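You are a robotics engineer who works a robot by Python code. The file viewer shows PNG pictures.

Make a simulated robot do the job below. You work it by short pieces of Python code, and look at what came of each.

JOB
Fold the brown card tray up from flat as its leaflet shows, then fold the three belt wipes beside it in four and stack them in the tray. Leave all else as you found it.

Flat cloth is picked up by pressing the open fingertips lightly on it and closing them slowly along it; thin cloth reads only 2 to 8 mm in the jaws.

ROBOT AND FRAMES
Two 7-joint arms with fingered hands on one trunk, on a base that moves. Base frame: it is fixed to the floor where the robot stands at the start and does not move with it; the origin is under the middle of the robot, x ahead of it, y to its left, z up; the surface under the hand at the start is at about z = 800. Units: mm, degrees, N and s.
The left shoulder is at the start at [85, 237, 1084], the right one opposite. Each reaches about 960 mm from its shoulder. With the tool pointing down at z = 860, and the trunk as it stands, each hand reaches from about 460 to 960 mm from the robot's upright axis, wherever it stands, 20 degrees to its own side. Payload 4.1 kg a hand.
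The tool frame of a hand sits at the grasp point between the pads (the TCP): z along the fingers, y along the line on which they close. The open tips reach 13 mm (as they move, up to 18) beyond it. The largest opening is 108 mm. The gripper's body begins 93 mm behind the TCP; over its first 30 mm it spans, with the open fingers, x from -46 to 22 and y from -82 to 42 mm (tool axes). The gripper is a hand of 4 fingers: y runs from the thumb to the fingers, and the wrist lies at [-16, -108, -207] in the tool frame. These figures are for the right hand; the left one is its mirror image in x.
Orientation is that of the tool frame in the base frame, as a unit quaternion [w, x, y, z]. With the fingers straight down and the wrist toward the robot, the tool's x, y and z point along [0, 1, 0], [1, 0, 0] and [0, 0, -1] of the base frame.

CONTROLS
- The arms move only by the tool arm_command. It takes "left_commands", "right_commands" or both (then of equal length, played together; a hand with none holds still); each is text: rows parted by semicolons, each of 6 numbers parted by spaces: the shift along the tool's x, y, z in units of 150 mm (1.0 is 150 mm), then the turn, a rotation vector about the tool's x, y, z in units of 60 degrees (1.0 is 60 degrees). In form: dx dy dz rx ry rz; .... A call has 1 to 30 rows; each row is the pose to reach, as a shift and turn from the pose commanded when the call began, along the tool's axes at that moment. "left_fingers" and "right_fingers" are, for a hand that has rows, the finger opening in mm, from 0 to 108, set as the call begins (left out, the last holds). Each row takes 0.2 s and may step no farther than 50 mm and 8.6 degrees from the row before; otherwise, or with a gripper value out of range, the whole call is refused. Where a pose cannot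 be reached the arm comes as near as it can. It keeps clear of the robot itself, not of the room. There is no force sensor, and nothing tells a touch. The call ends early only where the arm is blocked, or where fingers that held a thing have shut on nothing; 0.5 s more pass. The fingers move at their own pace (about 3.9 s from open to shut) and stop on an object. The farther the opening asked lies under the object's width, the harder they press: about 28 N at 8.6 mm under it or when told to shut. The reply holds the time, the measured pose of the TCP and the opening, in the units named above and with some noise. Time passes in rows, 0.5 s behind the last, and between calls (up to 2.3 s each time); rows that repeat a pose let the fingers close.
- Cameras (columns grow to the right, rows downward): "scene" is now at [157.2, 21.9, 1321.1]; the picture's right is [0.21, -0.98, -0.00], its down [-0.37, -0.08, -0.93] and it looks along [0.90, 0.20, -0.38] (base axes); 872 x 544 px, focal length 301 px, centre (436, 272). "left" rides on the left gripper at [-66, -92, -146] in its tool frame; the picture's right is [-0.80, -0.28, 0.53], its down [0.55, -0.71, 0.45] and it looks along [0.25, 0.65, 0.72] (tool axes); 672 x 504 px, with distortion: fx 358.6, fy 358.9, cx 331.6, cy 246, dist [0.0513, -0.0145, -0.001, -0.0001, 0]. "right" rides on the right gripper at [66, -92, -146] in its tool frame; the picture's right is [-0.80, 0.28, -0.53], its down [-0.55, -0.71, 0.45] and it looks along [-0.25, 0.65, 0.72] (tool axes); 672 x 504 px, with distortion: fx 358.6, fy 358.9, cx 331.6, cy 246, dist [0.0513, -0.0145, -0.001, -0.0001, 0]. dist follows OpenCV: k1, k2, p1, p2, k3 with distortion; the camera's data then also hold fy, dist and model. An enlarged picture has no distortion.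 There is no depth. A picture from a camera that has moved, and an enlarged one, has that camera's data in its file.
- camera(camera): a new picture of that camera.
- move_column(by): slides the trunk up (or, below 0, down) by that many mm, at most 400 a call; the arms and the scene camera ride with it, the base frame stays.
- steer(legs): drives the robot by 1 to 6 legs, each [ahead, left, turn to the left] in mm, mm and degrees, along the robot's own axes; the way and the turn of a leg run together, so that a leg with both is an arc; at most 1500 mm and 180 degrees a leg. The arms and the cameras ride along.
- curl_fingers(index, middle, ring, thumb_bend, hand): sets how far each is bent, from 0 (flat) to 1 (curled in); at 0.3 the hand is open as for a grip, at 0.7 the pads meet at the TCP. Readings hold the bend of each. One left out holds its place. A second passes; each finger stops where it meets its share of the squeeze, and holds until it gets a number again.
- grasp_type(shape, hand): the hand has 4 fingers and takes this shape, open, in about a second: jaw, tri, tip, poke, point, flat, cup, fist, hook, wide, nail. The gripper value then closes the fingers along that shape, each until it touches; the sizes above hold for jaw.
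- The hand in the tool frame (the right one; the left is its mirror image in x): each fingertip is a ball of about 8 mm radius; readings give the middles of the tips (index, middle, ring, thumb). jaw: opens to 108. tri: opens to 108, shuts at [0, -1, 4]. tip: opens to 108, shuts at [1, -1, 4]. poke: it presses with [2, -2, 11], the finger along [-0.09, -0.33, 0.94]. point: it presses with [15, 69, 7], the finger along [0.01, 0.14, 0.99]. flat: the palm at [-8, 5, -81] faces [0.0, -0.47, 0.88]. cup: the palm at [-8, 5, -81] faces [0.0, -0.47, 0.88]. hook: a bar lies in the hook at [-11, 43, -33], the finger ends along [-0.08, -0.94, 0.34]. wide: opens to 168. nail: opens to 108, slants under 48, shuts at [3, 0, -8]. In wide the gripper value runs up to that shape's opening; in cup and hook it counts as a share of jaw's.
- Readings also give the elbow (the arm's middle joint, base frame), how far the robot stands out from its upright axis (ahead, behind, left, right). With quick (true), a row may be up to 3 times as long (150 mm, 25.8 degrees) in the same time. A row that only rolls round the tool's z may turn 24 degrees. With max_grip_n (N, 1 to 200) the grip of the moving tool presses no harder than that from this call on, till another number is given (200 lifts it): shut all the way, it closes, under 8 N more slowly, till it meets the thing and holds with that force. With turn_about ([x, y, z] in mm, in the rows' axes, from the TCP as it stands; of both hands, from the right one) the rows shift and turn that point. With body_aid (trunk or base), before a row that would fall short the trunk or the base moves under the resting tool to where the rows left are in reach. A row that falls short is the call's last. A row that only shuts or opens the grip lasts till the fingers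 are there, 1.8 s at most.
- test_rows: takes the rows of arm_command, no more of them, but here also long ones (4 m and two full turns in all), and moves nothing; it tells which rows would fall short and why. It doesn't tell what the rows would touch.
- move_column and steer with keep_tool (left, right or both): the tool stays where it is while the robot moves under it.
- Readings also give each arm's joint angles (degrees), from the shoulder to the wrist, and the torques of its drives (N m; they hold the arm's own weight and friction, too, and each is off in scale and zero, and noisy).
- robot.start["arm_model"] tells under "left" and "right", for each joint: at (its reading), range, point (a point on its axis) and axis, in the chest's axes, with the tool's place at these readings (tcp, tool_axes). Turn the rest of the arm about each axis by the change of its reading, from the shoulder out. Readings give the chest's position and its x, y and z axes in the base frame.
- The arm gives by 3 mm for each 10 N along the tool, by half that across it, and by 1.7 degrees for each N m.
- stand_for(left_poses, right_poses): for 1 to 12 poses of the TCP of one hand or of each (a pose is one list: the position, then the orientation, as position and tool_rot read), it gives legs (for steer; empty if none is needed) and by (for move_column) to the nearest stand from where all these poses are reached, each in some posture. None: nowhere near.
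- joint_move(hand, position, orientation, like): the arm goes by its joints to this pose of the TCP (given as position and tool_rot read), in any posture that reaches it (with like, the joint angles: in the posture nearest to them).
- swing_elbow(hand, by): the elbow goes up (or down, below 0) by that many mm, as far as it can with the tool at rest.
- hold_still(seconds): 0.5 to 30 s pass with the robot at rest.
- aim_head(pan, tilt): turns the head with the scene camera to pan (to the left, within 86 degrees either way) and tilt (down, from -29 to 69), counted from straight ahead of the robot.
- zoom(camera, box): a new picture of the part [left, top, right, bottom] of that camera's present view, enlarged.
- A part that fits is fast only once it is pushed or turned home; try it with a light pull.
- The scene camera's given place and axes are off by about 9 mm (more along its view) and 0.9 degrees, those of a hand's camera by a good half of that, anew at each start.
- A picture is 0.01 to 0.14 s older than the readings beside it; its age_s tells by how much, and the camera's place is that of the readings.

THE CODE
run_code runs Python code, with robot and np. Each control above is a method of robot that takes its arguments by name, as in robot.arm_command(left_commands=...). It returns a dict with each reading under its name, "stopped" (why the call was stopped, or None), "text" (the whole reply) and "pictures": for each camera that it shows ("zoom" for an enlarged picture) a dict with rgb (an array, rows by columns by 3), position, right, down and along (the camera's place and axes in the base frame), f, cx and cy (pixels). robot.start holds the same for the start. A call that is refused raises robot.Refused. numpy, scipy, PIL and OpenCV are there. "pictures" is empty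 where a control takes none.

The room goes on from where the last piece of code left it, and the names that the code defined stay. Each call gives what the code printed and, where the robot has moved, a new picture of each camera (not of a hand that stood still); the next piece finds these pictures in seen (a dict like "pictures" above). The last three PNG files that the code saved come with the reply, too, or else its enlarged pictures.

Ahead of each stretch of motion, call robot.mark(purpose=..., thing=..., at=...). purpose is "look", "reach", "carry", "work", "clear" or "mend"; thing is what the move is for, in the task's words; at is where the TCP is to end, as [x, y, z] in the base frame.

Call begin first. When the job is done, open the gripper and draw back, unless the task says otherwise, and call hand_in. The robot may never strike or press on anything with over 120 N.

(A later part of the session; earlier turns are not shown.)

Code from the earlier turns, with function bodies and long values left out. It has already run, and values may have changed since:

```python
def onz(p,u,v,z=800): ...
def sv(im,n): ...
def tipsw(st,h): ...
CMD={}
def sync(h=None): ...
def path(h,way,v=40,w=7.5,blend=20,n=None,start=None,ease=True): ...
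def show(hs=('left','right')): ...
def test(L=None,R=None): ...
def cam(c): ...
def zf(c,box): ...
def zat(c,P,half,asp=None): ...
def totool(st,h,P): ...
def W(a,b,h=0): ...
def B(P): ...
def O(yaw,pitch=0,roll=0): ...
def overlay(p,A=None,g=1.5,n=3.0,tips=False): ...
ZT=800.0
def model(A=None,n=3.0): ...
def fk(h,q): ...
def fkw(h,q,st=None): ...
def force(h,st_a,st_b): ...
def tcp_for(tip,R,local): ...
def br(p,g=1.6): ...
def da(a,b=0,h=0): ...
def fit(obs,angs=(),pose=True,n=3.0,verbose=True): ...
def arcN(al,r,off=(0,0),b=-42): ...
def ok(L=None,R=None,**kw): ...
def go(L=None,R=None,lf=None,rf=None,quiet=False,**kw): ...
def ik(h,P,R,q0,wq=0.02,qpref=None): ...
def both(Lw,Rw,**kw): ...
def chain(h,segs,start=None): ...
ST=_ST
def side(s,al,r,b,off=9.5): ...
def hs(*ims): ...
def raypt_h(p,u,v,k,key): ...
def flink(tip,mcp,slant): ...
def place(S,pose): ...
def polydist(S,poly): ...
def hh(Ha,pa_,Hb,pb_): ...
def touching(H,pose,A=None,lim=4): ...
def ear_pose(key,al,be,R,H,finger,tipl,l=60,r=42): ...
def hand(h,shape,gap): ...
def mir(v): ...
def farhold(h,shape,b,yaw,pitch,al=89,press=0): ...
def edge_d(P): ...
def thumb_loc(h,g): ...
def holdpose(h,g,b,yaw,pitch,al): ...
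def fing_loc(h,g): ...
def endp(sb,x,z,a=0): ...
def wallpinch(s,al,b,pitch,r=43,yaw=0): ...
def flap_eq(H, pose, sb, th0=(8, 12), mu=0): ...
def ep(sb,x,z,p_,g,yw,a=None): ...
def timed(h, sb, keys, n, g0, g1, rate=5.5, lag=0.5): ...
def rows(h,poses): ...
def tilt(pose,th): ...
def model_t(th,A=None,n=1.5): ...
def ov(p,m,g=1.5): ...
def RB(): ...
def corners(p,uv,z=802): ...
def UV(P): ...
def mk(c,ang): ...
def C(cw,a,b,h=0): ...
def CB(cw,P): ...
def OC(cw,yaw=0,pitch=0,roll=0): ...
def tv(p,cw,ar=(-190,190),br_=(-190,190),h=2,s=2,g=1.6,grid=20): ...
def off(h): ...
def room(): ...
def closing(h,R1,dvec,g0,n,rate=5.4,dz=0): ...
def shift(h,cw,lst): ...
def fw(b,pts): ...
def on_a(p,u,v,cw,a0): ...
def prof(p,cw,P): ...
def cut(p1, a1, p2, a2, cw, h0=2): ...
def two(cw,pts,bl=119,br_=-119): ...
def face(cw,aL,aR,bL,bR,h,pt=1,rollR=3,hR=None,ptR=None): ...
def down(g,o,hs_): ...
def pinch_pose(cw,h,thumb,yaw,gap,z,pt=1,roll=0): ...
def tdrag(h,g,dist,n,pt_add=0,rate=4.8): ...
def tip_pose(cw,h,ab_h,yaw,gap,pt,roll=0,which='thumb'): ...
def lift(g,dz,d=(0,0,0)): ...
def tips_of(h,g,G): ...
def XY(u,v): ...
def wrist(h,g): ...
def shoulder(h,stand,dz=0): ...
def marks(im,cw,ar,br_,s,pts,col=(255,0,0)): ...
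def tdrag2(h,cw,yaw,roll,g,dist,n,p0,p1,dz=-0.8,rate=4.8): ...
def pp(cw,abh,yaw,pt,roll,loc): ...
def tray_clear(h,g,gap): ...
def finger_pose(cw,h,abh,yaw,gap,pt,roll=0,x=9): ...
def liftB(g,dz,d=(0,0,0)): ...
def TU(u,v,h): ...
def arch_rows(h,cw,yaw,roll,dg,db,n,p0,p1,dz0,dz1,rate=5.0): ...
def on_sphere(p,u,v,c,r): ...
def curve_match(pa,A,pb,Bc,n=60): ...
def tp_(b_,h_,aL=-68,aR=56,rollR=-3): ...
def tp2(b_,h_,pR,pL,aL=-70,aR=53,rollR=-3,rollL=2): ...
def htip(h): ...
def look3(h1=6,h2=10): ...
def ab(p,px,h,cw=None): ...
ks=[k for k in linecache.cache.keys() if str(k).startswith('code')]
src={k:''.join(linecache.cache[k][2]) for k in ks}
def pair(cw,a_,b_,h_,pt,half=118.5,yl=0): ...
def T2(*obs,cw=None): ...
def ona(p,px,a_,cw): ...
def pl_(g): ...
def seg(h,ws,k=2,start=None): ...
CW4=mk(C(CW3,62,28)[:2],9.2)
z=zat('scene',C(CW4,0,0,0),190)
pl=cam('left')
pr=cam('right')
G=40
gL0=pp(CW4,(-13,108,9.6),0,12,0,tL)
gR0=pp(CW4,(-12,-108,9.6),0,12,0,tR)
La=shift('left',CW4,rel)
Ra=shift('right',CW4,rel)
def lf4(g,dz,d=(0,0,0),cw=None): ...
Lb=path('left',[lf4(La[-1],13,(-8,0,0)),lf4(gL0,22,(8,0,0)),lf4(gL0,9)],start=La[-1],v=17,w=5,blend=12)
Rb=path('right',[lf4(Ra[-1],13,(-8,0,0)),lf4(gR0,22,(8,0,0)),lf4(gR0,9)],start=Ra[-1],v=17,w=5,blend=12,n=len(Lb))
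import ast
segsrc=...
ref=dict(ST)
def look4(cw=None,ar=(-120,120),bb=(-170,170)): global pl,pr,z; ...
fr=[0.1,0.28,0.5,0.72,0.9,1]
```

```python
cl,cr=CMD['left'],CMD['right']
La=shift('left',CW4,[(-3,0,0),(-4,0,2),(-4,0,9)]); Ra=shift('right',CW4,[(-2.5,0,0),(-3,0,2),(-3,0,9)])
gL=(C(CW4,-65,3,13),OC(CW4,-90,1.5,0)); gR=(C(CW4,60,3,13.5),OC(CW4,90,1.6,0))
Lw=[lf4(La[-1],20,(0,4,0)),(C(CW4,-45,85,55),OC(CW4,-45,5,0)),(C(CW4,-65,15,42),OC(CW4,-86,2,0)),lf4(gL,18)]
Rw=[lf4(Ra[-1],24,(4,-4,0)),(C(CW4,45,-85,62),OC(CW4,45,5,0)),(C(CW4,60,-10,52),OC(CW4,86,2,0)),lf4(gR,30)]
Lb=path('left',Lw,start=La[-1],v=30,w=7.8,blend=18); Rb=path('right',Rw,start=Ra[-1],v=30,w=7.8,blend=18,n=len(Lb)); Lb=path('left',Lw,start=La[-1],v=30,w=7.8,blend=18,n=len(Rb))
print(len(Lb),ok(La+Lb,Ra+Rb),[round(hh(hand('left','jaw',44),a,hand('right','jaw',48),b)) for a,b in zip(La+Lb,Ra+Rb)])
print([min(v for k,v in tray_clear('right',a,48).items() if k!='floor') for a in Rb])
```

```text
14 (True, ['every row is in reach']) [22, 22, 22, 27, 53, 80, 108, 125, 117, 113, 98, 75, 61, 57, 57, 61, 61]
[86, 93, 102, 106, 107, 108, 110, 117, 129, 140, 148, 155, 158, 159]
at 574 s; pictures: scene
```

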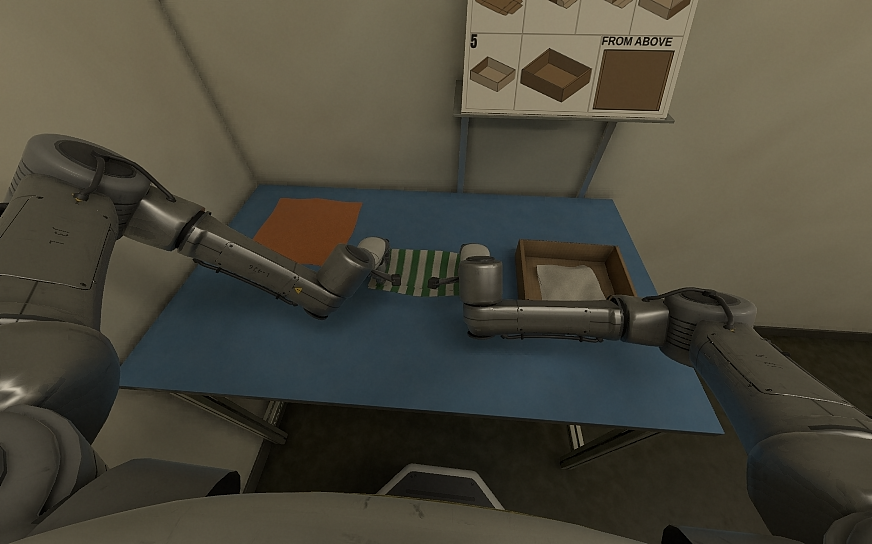

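```python
robot.mark(purpose='reach',thing='green striped belt wipe, second fold line',at=[float(x) for x in gR[0].round()])
r=go(La,Ra,quiet=True) if False else None
r=go(La+Lb,Ra+Rb,lf=44,rf=48); room(); ref=dict(ST); oL,oR=off('left'),off('right')
print(CB(CW4,tipsw(ST,'left')).round(1).tolist(), CB(CW4,tipsw(ST,'right')).round(1).tolist())
look4()
za=zat('left',C(CW4,-65,0,3),80); zb=zat('right',C(CW4,62,0,10),80); sv(hs(br(za,1.5),br(zb,1.6)),'c.png')
```

```text
TEXT: ["left joints allow a turn about the tool's z of: [90.0, -170.0]", "right joints allow a turn about the tool's z of: [10.0, -20.0]"]
left pos [591.7 222.7 831.1] err [-0.1 -0.6  0.1] aerr 0.2 gap 46.0 q [86.6, 49.5, -122.8, 94.7, -13.8, 19.9, 83.1] elb [404.0, 528.0, 1247.0]
   tips [[-0.4, 30.7, 4.4], [9.1, -4.3, -51.1], [27.2, -7.9, -60.4], [3.1, -30.7, 2.7]] tq [21.84, 6.62, 7.74, -0.26, 0.75, 0.19, 0.08]
right pos [715.5 243.  842.7] err [ 0.3 -0.3 -0.8] aerr 0.3 gap 48.5 q [79.2, 21.6, -83.3, 66.3, 112.4, -44.3, -43.7] elb [548.0, -128.0, 1161.0]
   tips [[8.1, 32.3, 3.3], [-9.6, 30.9, 3.2], [-26.7, 31.7, 0.3], [-3.6, -31.9, 2.5]] tq [25.72, 6.55, 9.83, 0.47, -0.97, 0.41, 0.28]
elbows [[140.0, 929.0], [168.0, 258.0]] 1247.0 1161.0 stands out [760.0, 290.0, 500.0, 330.0]
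[[-65.7, -28.4, 27.6], [-56.1, 8.1, 82.1], [-38.0, 12.0, 91.2], [-62.0, 33.0, 27.5]] [[52.3, 35.1, 40.2], [70.0, 33.6, 40.3], [87.1, 34.3, 43.2], [63.7, -29.2, 39.4]]
at 578 s; pictures: scene, right, left, a.png, b.png, c.png
```

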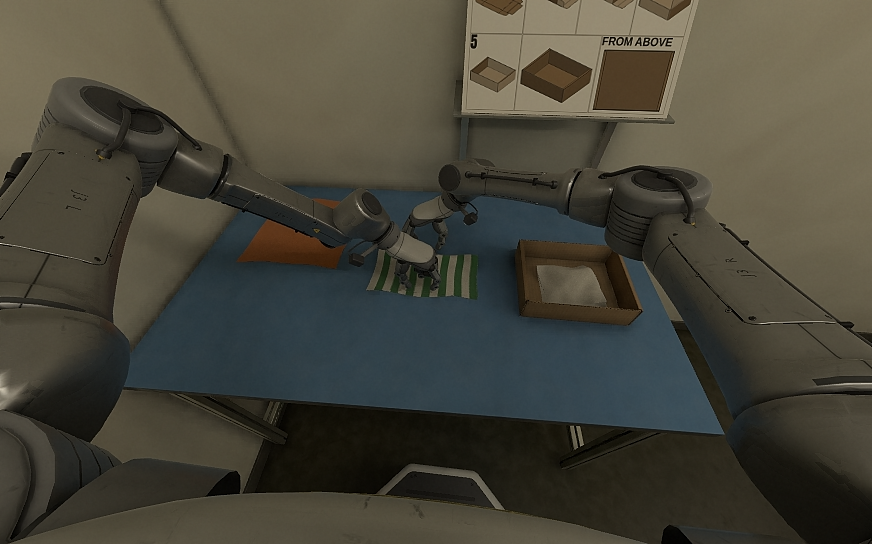

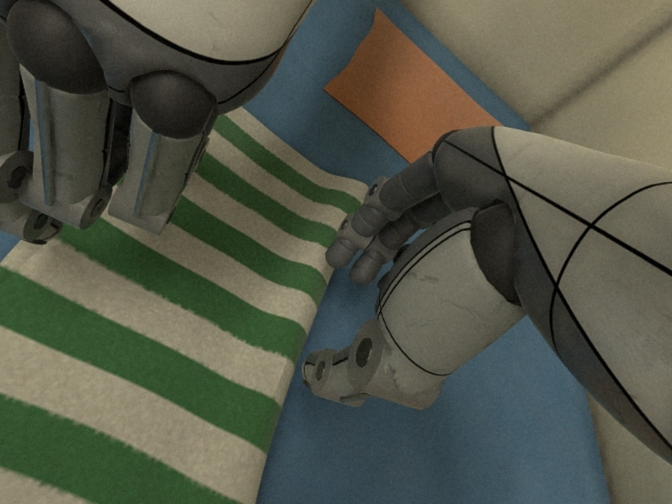

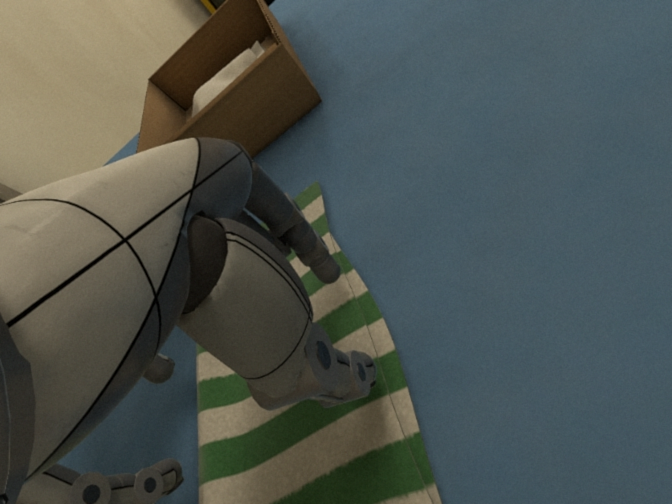

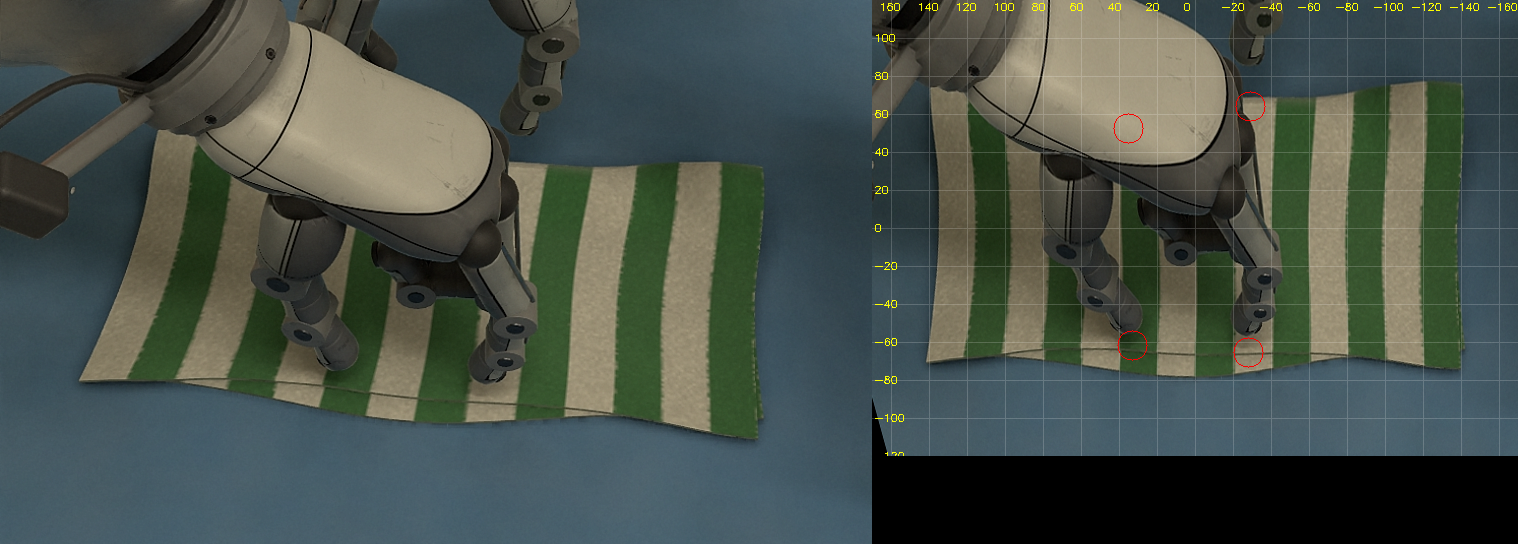

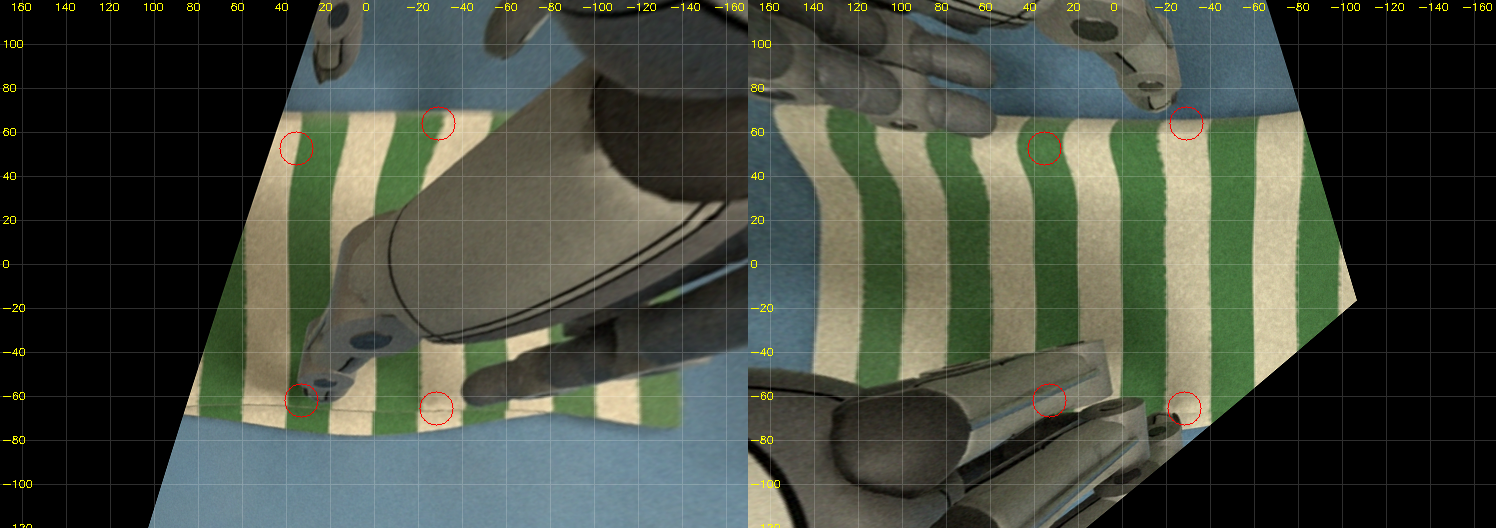

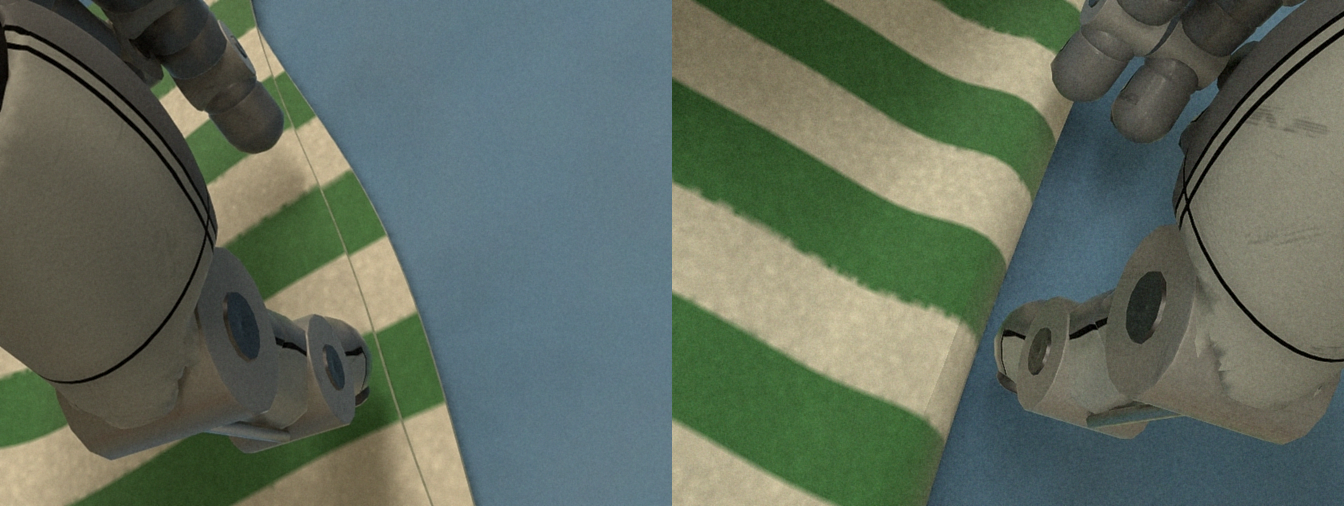

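```python
za=zat('left',C(CW4,-68,0,3),75); zs=zat('scene',C(CW4,-68,0,3),70)
a=tv(za,CW4,(-90,-40),(-60,60),h=2.5,s=10,g=1.5,grid=10); b=tv(zs,CW4,(-90,-40),(-60,60),h=2.5,s=10,g=1.6,grid=10)
sv(np.vstack([a,b]),'a.png')
zb=zat('right',C(CW4,62,0,10),80)
sv(tv(zb,CW4,(30,90),(-60,60),h=10,s=9,g=1.6,grid=10),'b.png')
print(CB(CW4,za['position']),CB(CW4,zb['position']))
```

```text
[[-126.73744724  101.87967777  180.26215353]] [[ -6.50438256 -98.07831456 187.15651708]]
at 578 s; pictures: a.png, b.png
```

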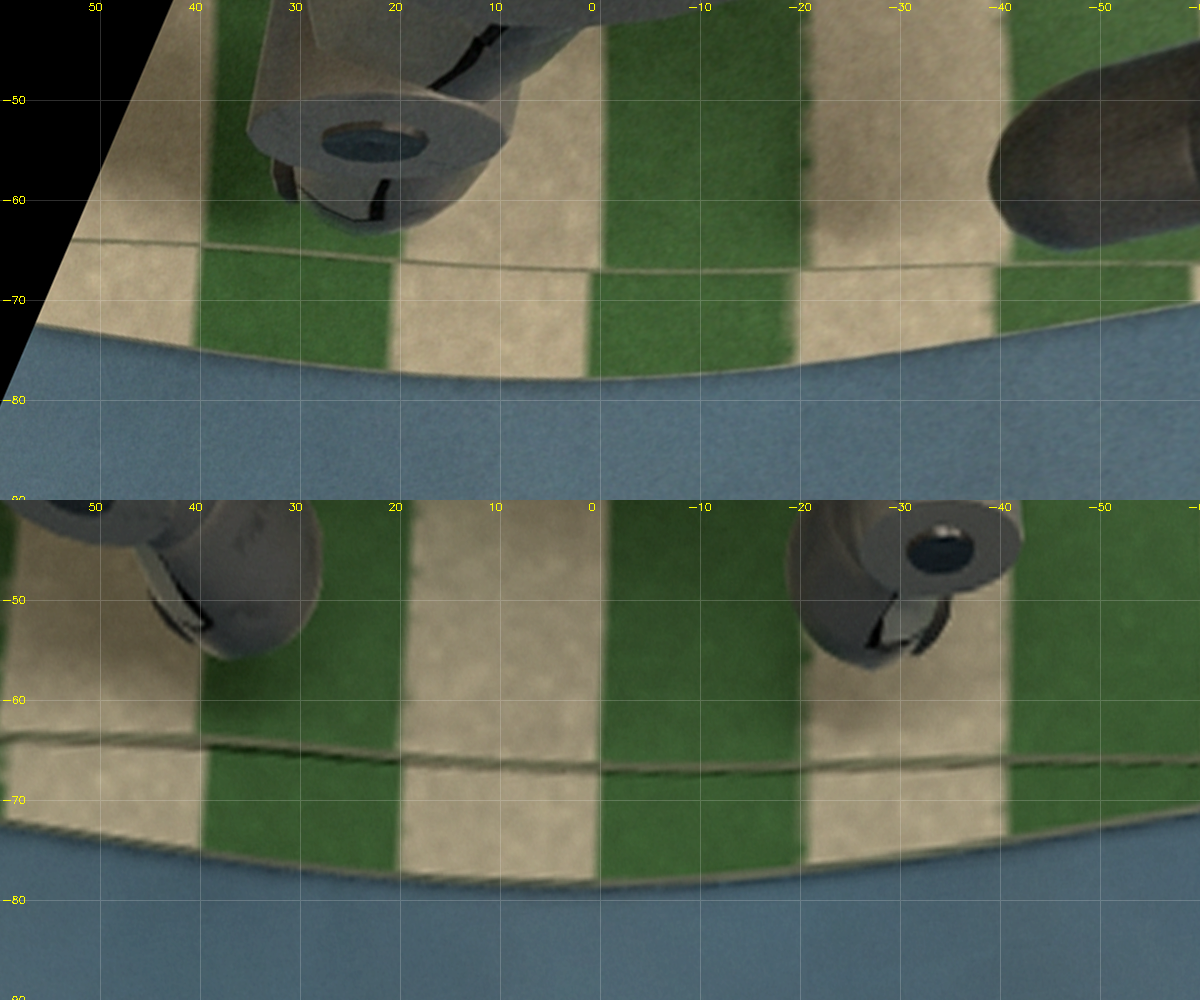

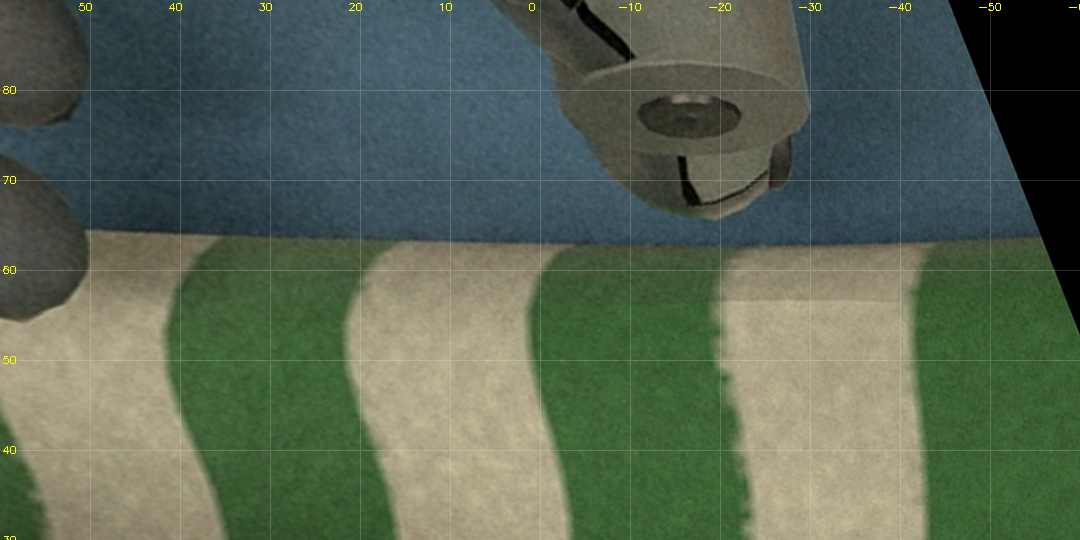

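```python
gL=(C(CW4,-71.2,3,13),OC(CW4,-90.3,1.3,0)); gR=(C(CW4,52,3,13.2),OC(CW4,90,1.0,0))
oL2=oL*[1,1,0]; oR2=oR*[1,1,0.5]
Lp=[lf4((gL[0]-oL2,gL[1]),13,(1.5,0,0))]+down(gL,oL2,(22,18,15,13.4,12.8)); Rp=[lf4((gR[0]-oR2,gR[1]),23,(3,0,0))]+down(gR,oR2,(29,22,17,14,12.6))
r=go(Lp,Rp,quiet=True)
def rep(cw):
    for h in ('left','right'): print(h,force(h,ref,ST),off(h).round(1),ST[h+'_finger_gap'],CB(cw,tipsw(ST,h)).round(1).tolist())
rep(CW4)
za=zat('left',C(CW4,-68,0,3),75); zs=zat('scene',C(CW4,-68,0,3),70); zb=zat('right',C(CW4,55,0,10),70)
sv(hs(br(za,1.5),br(zb,1.7)),'a.png'); sv(br(zs,1.7),'b.png')
```

```text
TEXT: ["left joints allow a turn about the tool's z of: [80.0, -170.0]", "right joints allow a turn about the tool's z of: [10.0, -20.0]"]
left [0.1 1.4 4.3] [0.1 0.1 1.6] 45.3 [[-71.6, -27.1, 10.6], [-61.7, 8.8, 65.4], [-43.6, 12.4, 74.7], [-67.4, 34.3, 11.1]]
right [ 0.5 -0.4  5.4] [ 0.3 -0.2  1.1] 48.3 [[43.8, 35.4, 11.2], [61.5, 34.1, 11.3], [78.6, 34.9, 14.3], [55.7, -28.7, 11.2]]
at 580 s; pictures: scene, right, left, a.png, b.png
```

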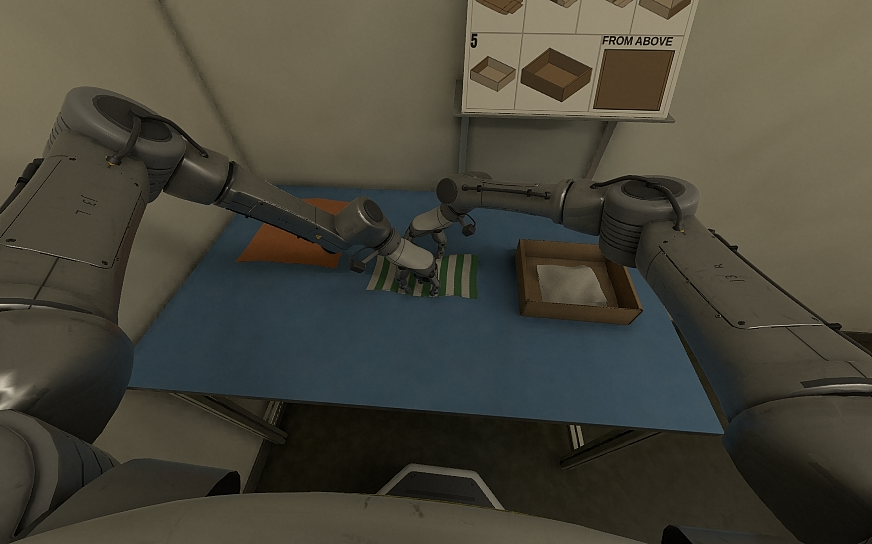

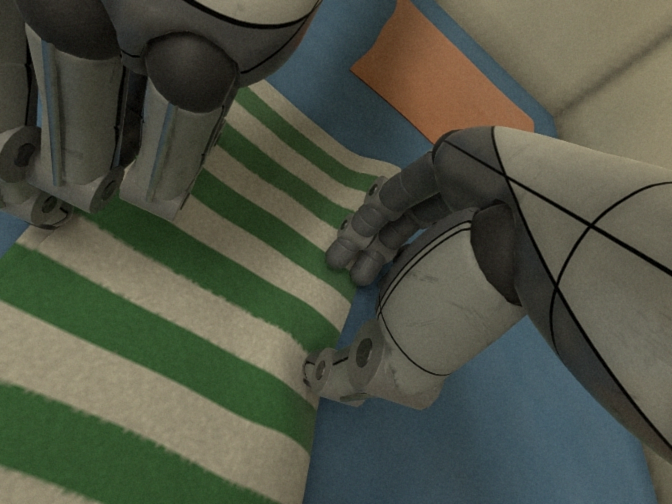

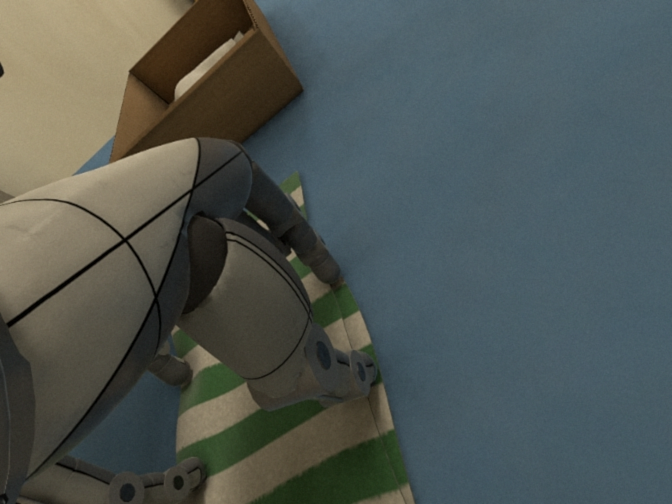

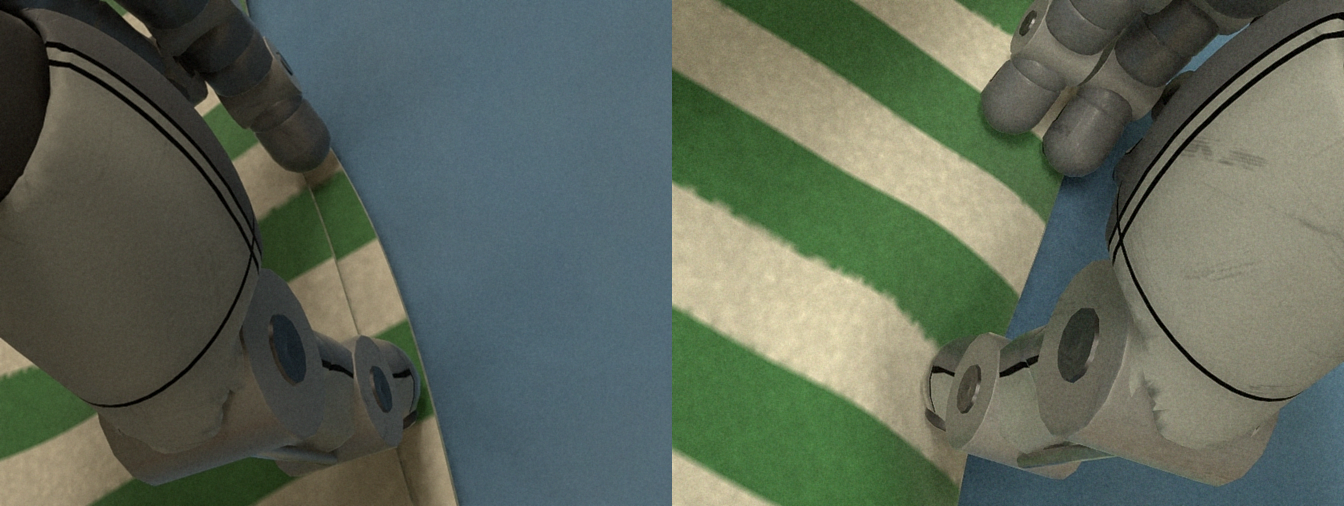

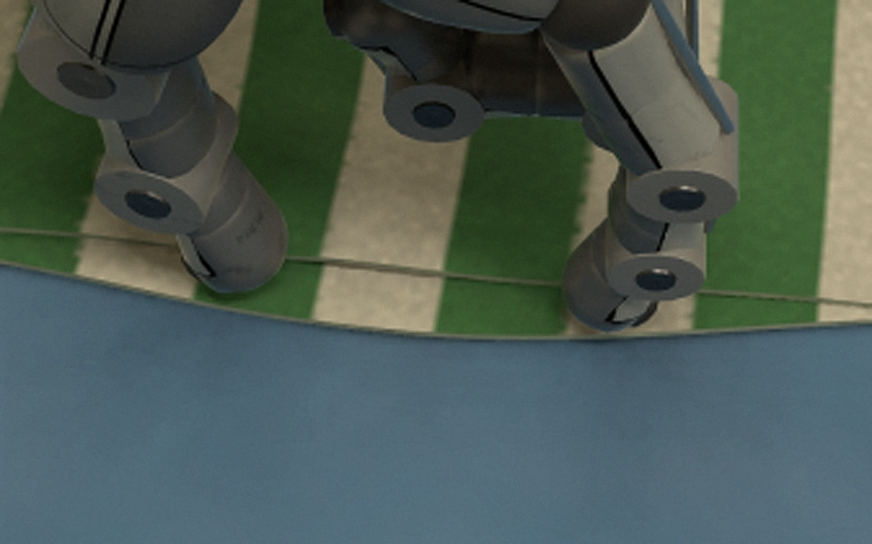

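```python
for p,px in ((zs,(238,246)),(zs,(612,286)),(za,(298,139)),(za,(378,376))): print(CB(CW4,onz(p,*px,ZT+10.6)).round(1))
for p,px in ((zs,(238,253)),(zs,(238,307)),(zs,(612,289)),(zs,(612,336))): print('edge',CB(CW4,onz(p,*px,ZT+3)).round(1))
```

```text
[[-69.6  32.7  10.6]]
[[-71.9 -27.8  10.6]]
[[-71.8 -27.9  10.6]]
[[-70.   32.1  10.6]]
edge [[-65.6  33.9   3. ]]
edge [[-76.1  32.3   3. ]]
edge [[-67.1 -27.2   3. ]]
edge [[-76.3 -28.1   3. ]]
at 580 s; pictures: none, as the robot has not moved
```

```python
try: r=go([CMD['left']]*10,[CMD['right']]*10,lf=0,rf=0,max_grip_n=16)
except RuntimeError as e: print(e); sync()
def held():
    for h in ('left','right'):
        t=np.array(ST[h+'_fingertips']); print(h,'thumb-index',np.linalg.norm(t[0]-t[3]).round(1),'thumb-middle',np.linalg.norm(t[1]-t[3]).round(1))
held(); rep(CW4)
za=zat('left',C(CW4,-60,0,10),75); zs=zat('scene',C(CW4,-20,0,3),150); zb=zat('right',C(CW4,45,0,10),80)
sv(hs(br(za,1.5),br(zb,1.7)),'a.png'); sv(br(zs,1.7),'b.png')
```

```text
TEXT: ["left joints allow a turn about the tool's z of: [80.0, -170.0]", "right joints allow a turn about the tool's z of: [10.0, -20.0]"]
left pos [585.8 223.3 814.5] err [0.  0.4 1.7] aerr 0.3 gap 0.0 q [85.3, 48.7, -123.1, 94.3, -14.2, 19.2, 82.5] elb [406.0, 527.0, 1236.0]
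   tips [[-2.7, -4.3, 2.0], [9.2, -1.9, -64.3], [27.2, -4.6, -70.8], [0.1, -14.5, 4.5]] tq [19.96, 5.51, 6.74, 0.81, 0.44, 0.26, 0.14]
right pos [707.1 242.4 814.9] err [0.1 0.1 1.9] aerr 0.2 gap 0.0 q [78.0, 20.4, -85.2, 65.5, 112.4, -42.6, -44.8] elb [545.0, -123.0, 1147.0]
   tips [[4.5, -0.5, 2.5], [-11.4, -1.2, 4.0], [-26.8, 0.9, 0.1], [-0.6, -14.7, 3.3]] tq [21.92, 5.42, 7.95, 0.5, -0.89, 0.15, 0.14]
left thumb-index 10.9 thumb-middle 70.5
right thumb-index 15.1 thumb-middle 17.3
left [0.7 1.7 4.4] [0.  0.4 1.7] 0.0 [[-73.6, 8.3, 12.4], [-61.7, 7.0, 78.8], [-43.7, 9.6, 85.2], [-70.7, 18.4, 9.7]]
right [ 0.  -1.2  6.5] [0.1 0.1 1.9] 0.0 [[47.4, 3.0, 12.4], [63.3, 2.3, 10.9], [78.7, 4.4, 14.8], [52.5, -11.2, 11.4]]
at 585 s; pictures: scene, right, left, a.png, b.png
```

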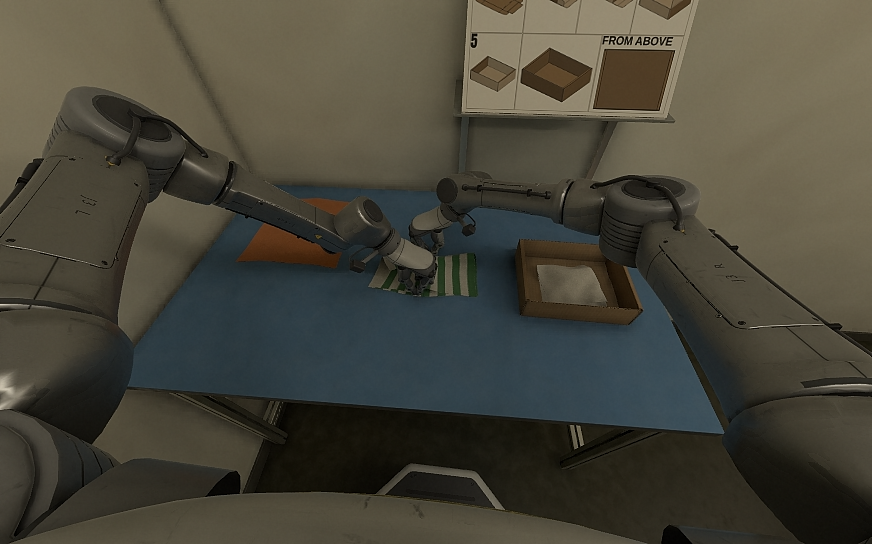

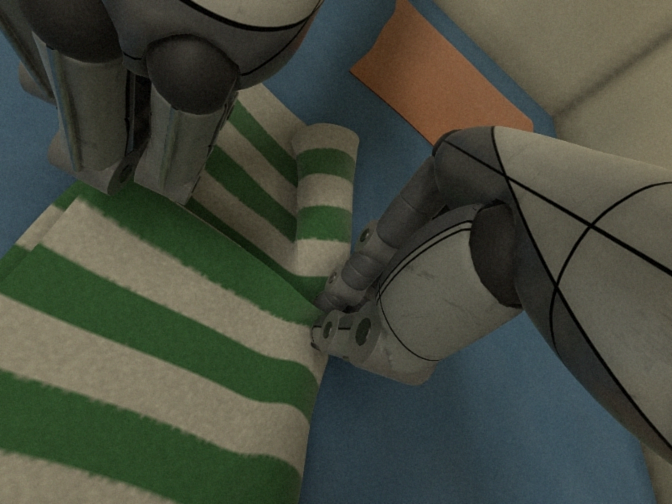

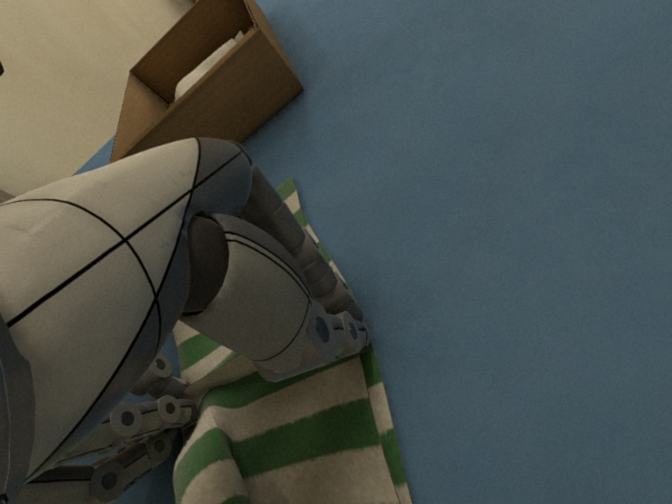

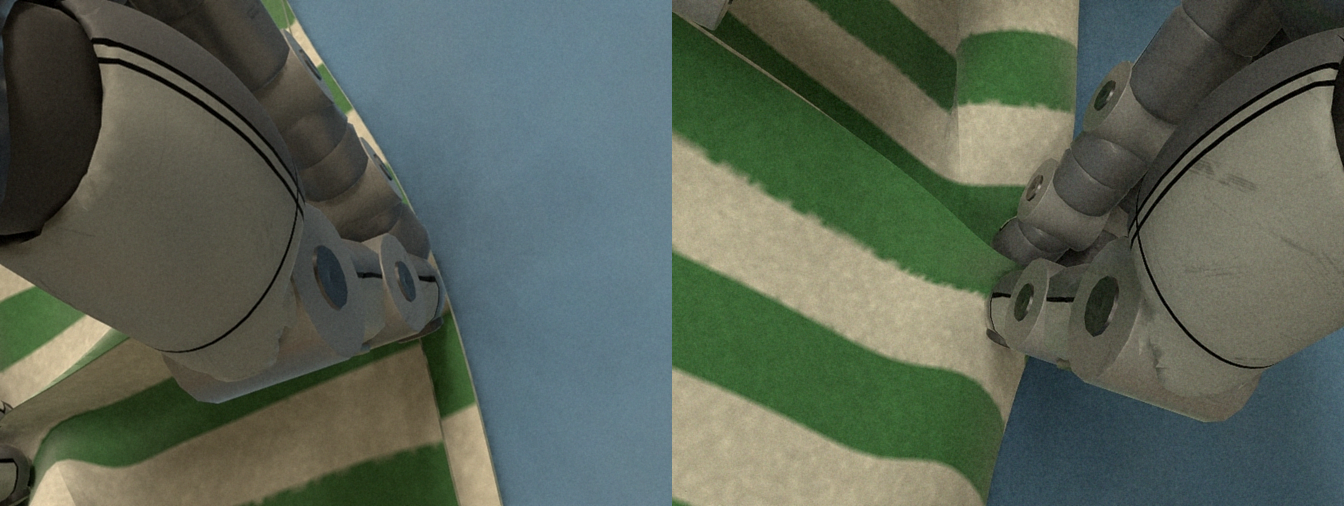

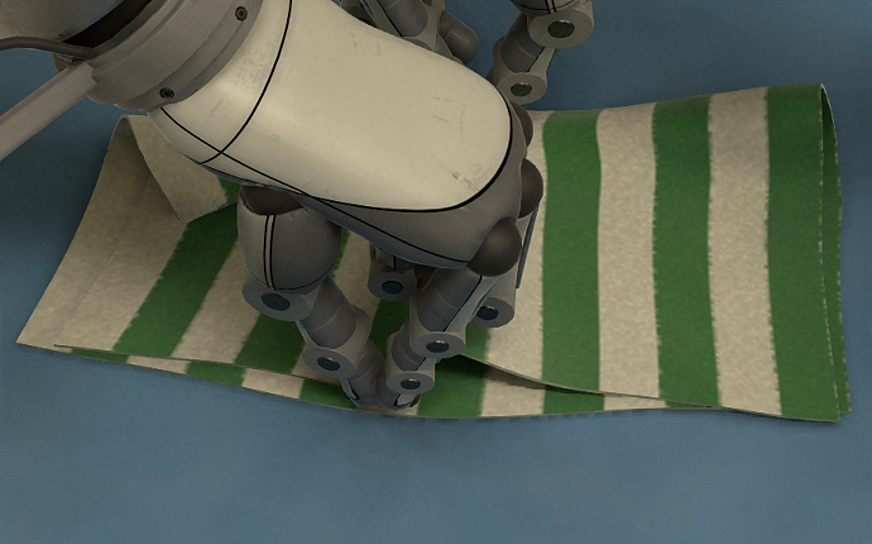

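```python
look4()
zs=zat('scene',C(CW4,-68,0,3),70); zr=zat('right',C(CW4,-60,0,10),70); sv(hs(br(zs,1.8),br(zr,1.8)),'c.png')
```

```text
at 585 s; pictures: a.png, b.png, c.png
```

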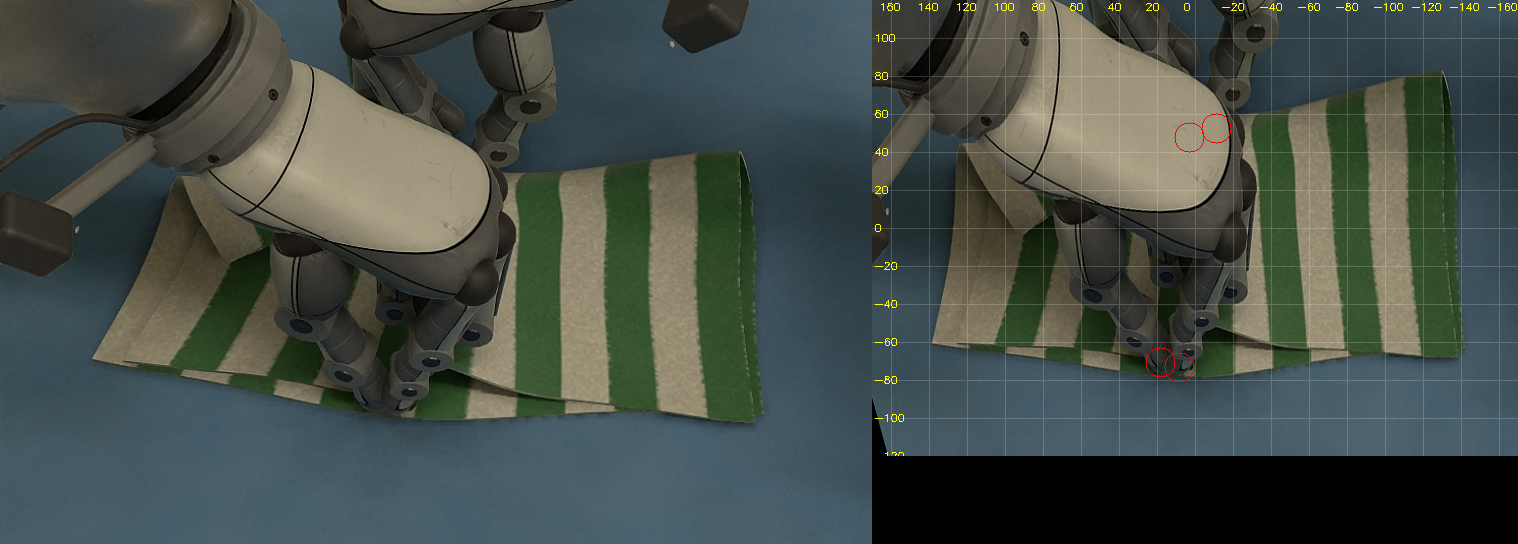

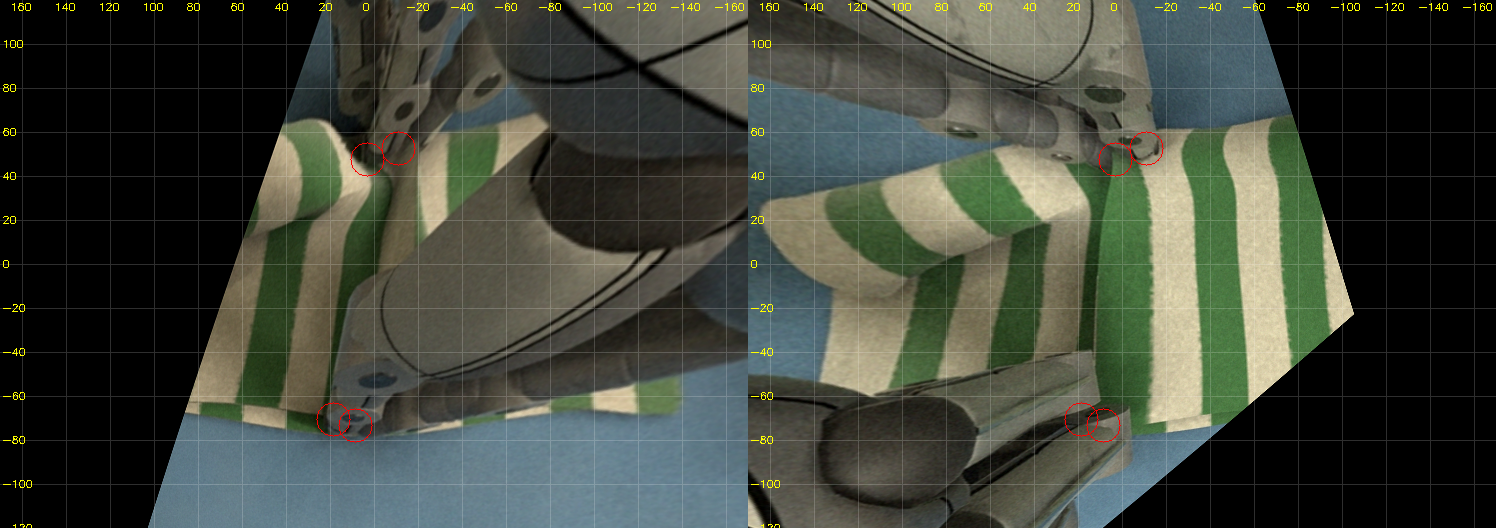

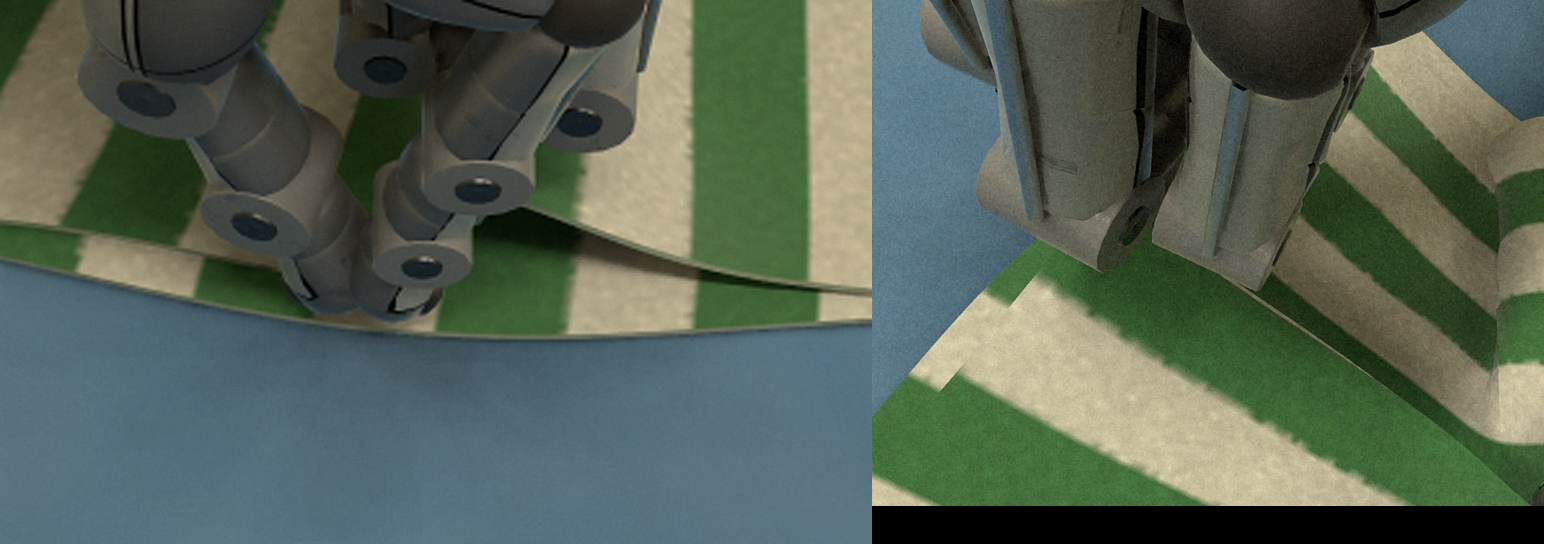

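```python
robot.mark(purpose='mend',thing='green striped belt wipe, second fold line',at=[float(x) for x in lf4(CMD['right'],32,(3,0,0))[0].round()])
Lp=shift('left',CW4,[(-1,0,4),(-5,0,9),(-10,0,14),(-14,0,18),(-16,0,20),(-17,0,21),(-17,0,21),(-17,0,21),(-17,0,21)])
Rp=shift('right',CW4,[(0,0,2),(0,1,6),(1,2,12),(1,3,18),(2,4,24),(2,5,28),(3,6,31),(3,6,32),(3,6,32)])
r=go(Lp,Rp,lf=46,quiet=True); held()
look4()
zs=zat('scene',C(CW4,-58,0,10),80); za=zat('left',C(CW4,-45,10,10),90); sv(hs(br(zs,1.8),br(za,1.6)),'c.png')
```

```text
TEXT: ["left joints allow a turn about the tool's z of: [80.0, -160.0]", "right joints allow a turn about the tool's z of: [10.0, -30.0]"]
left thumb-index 62.7 thumb-middle 61.3
right thumb-index 14.6 thumb-middle 15.4
at 587 s; pictures: scene, right, left, a.png, b.png, c.png
```

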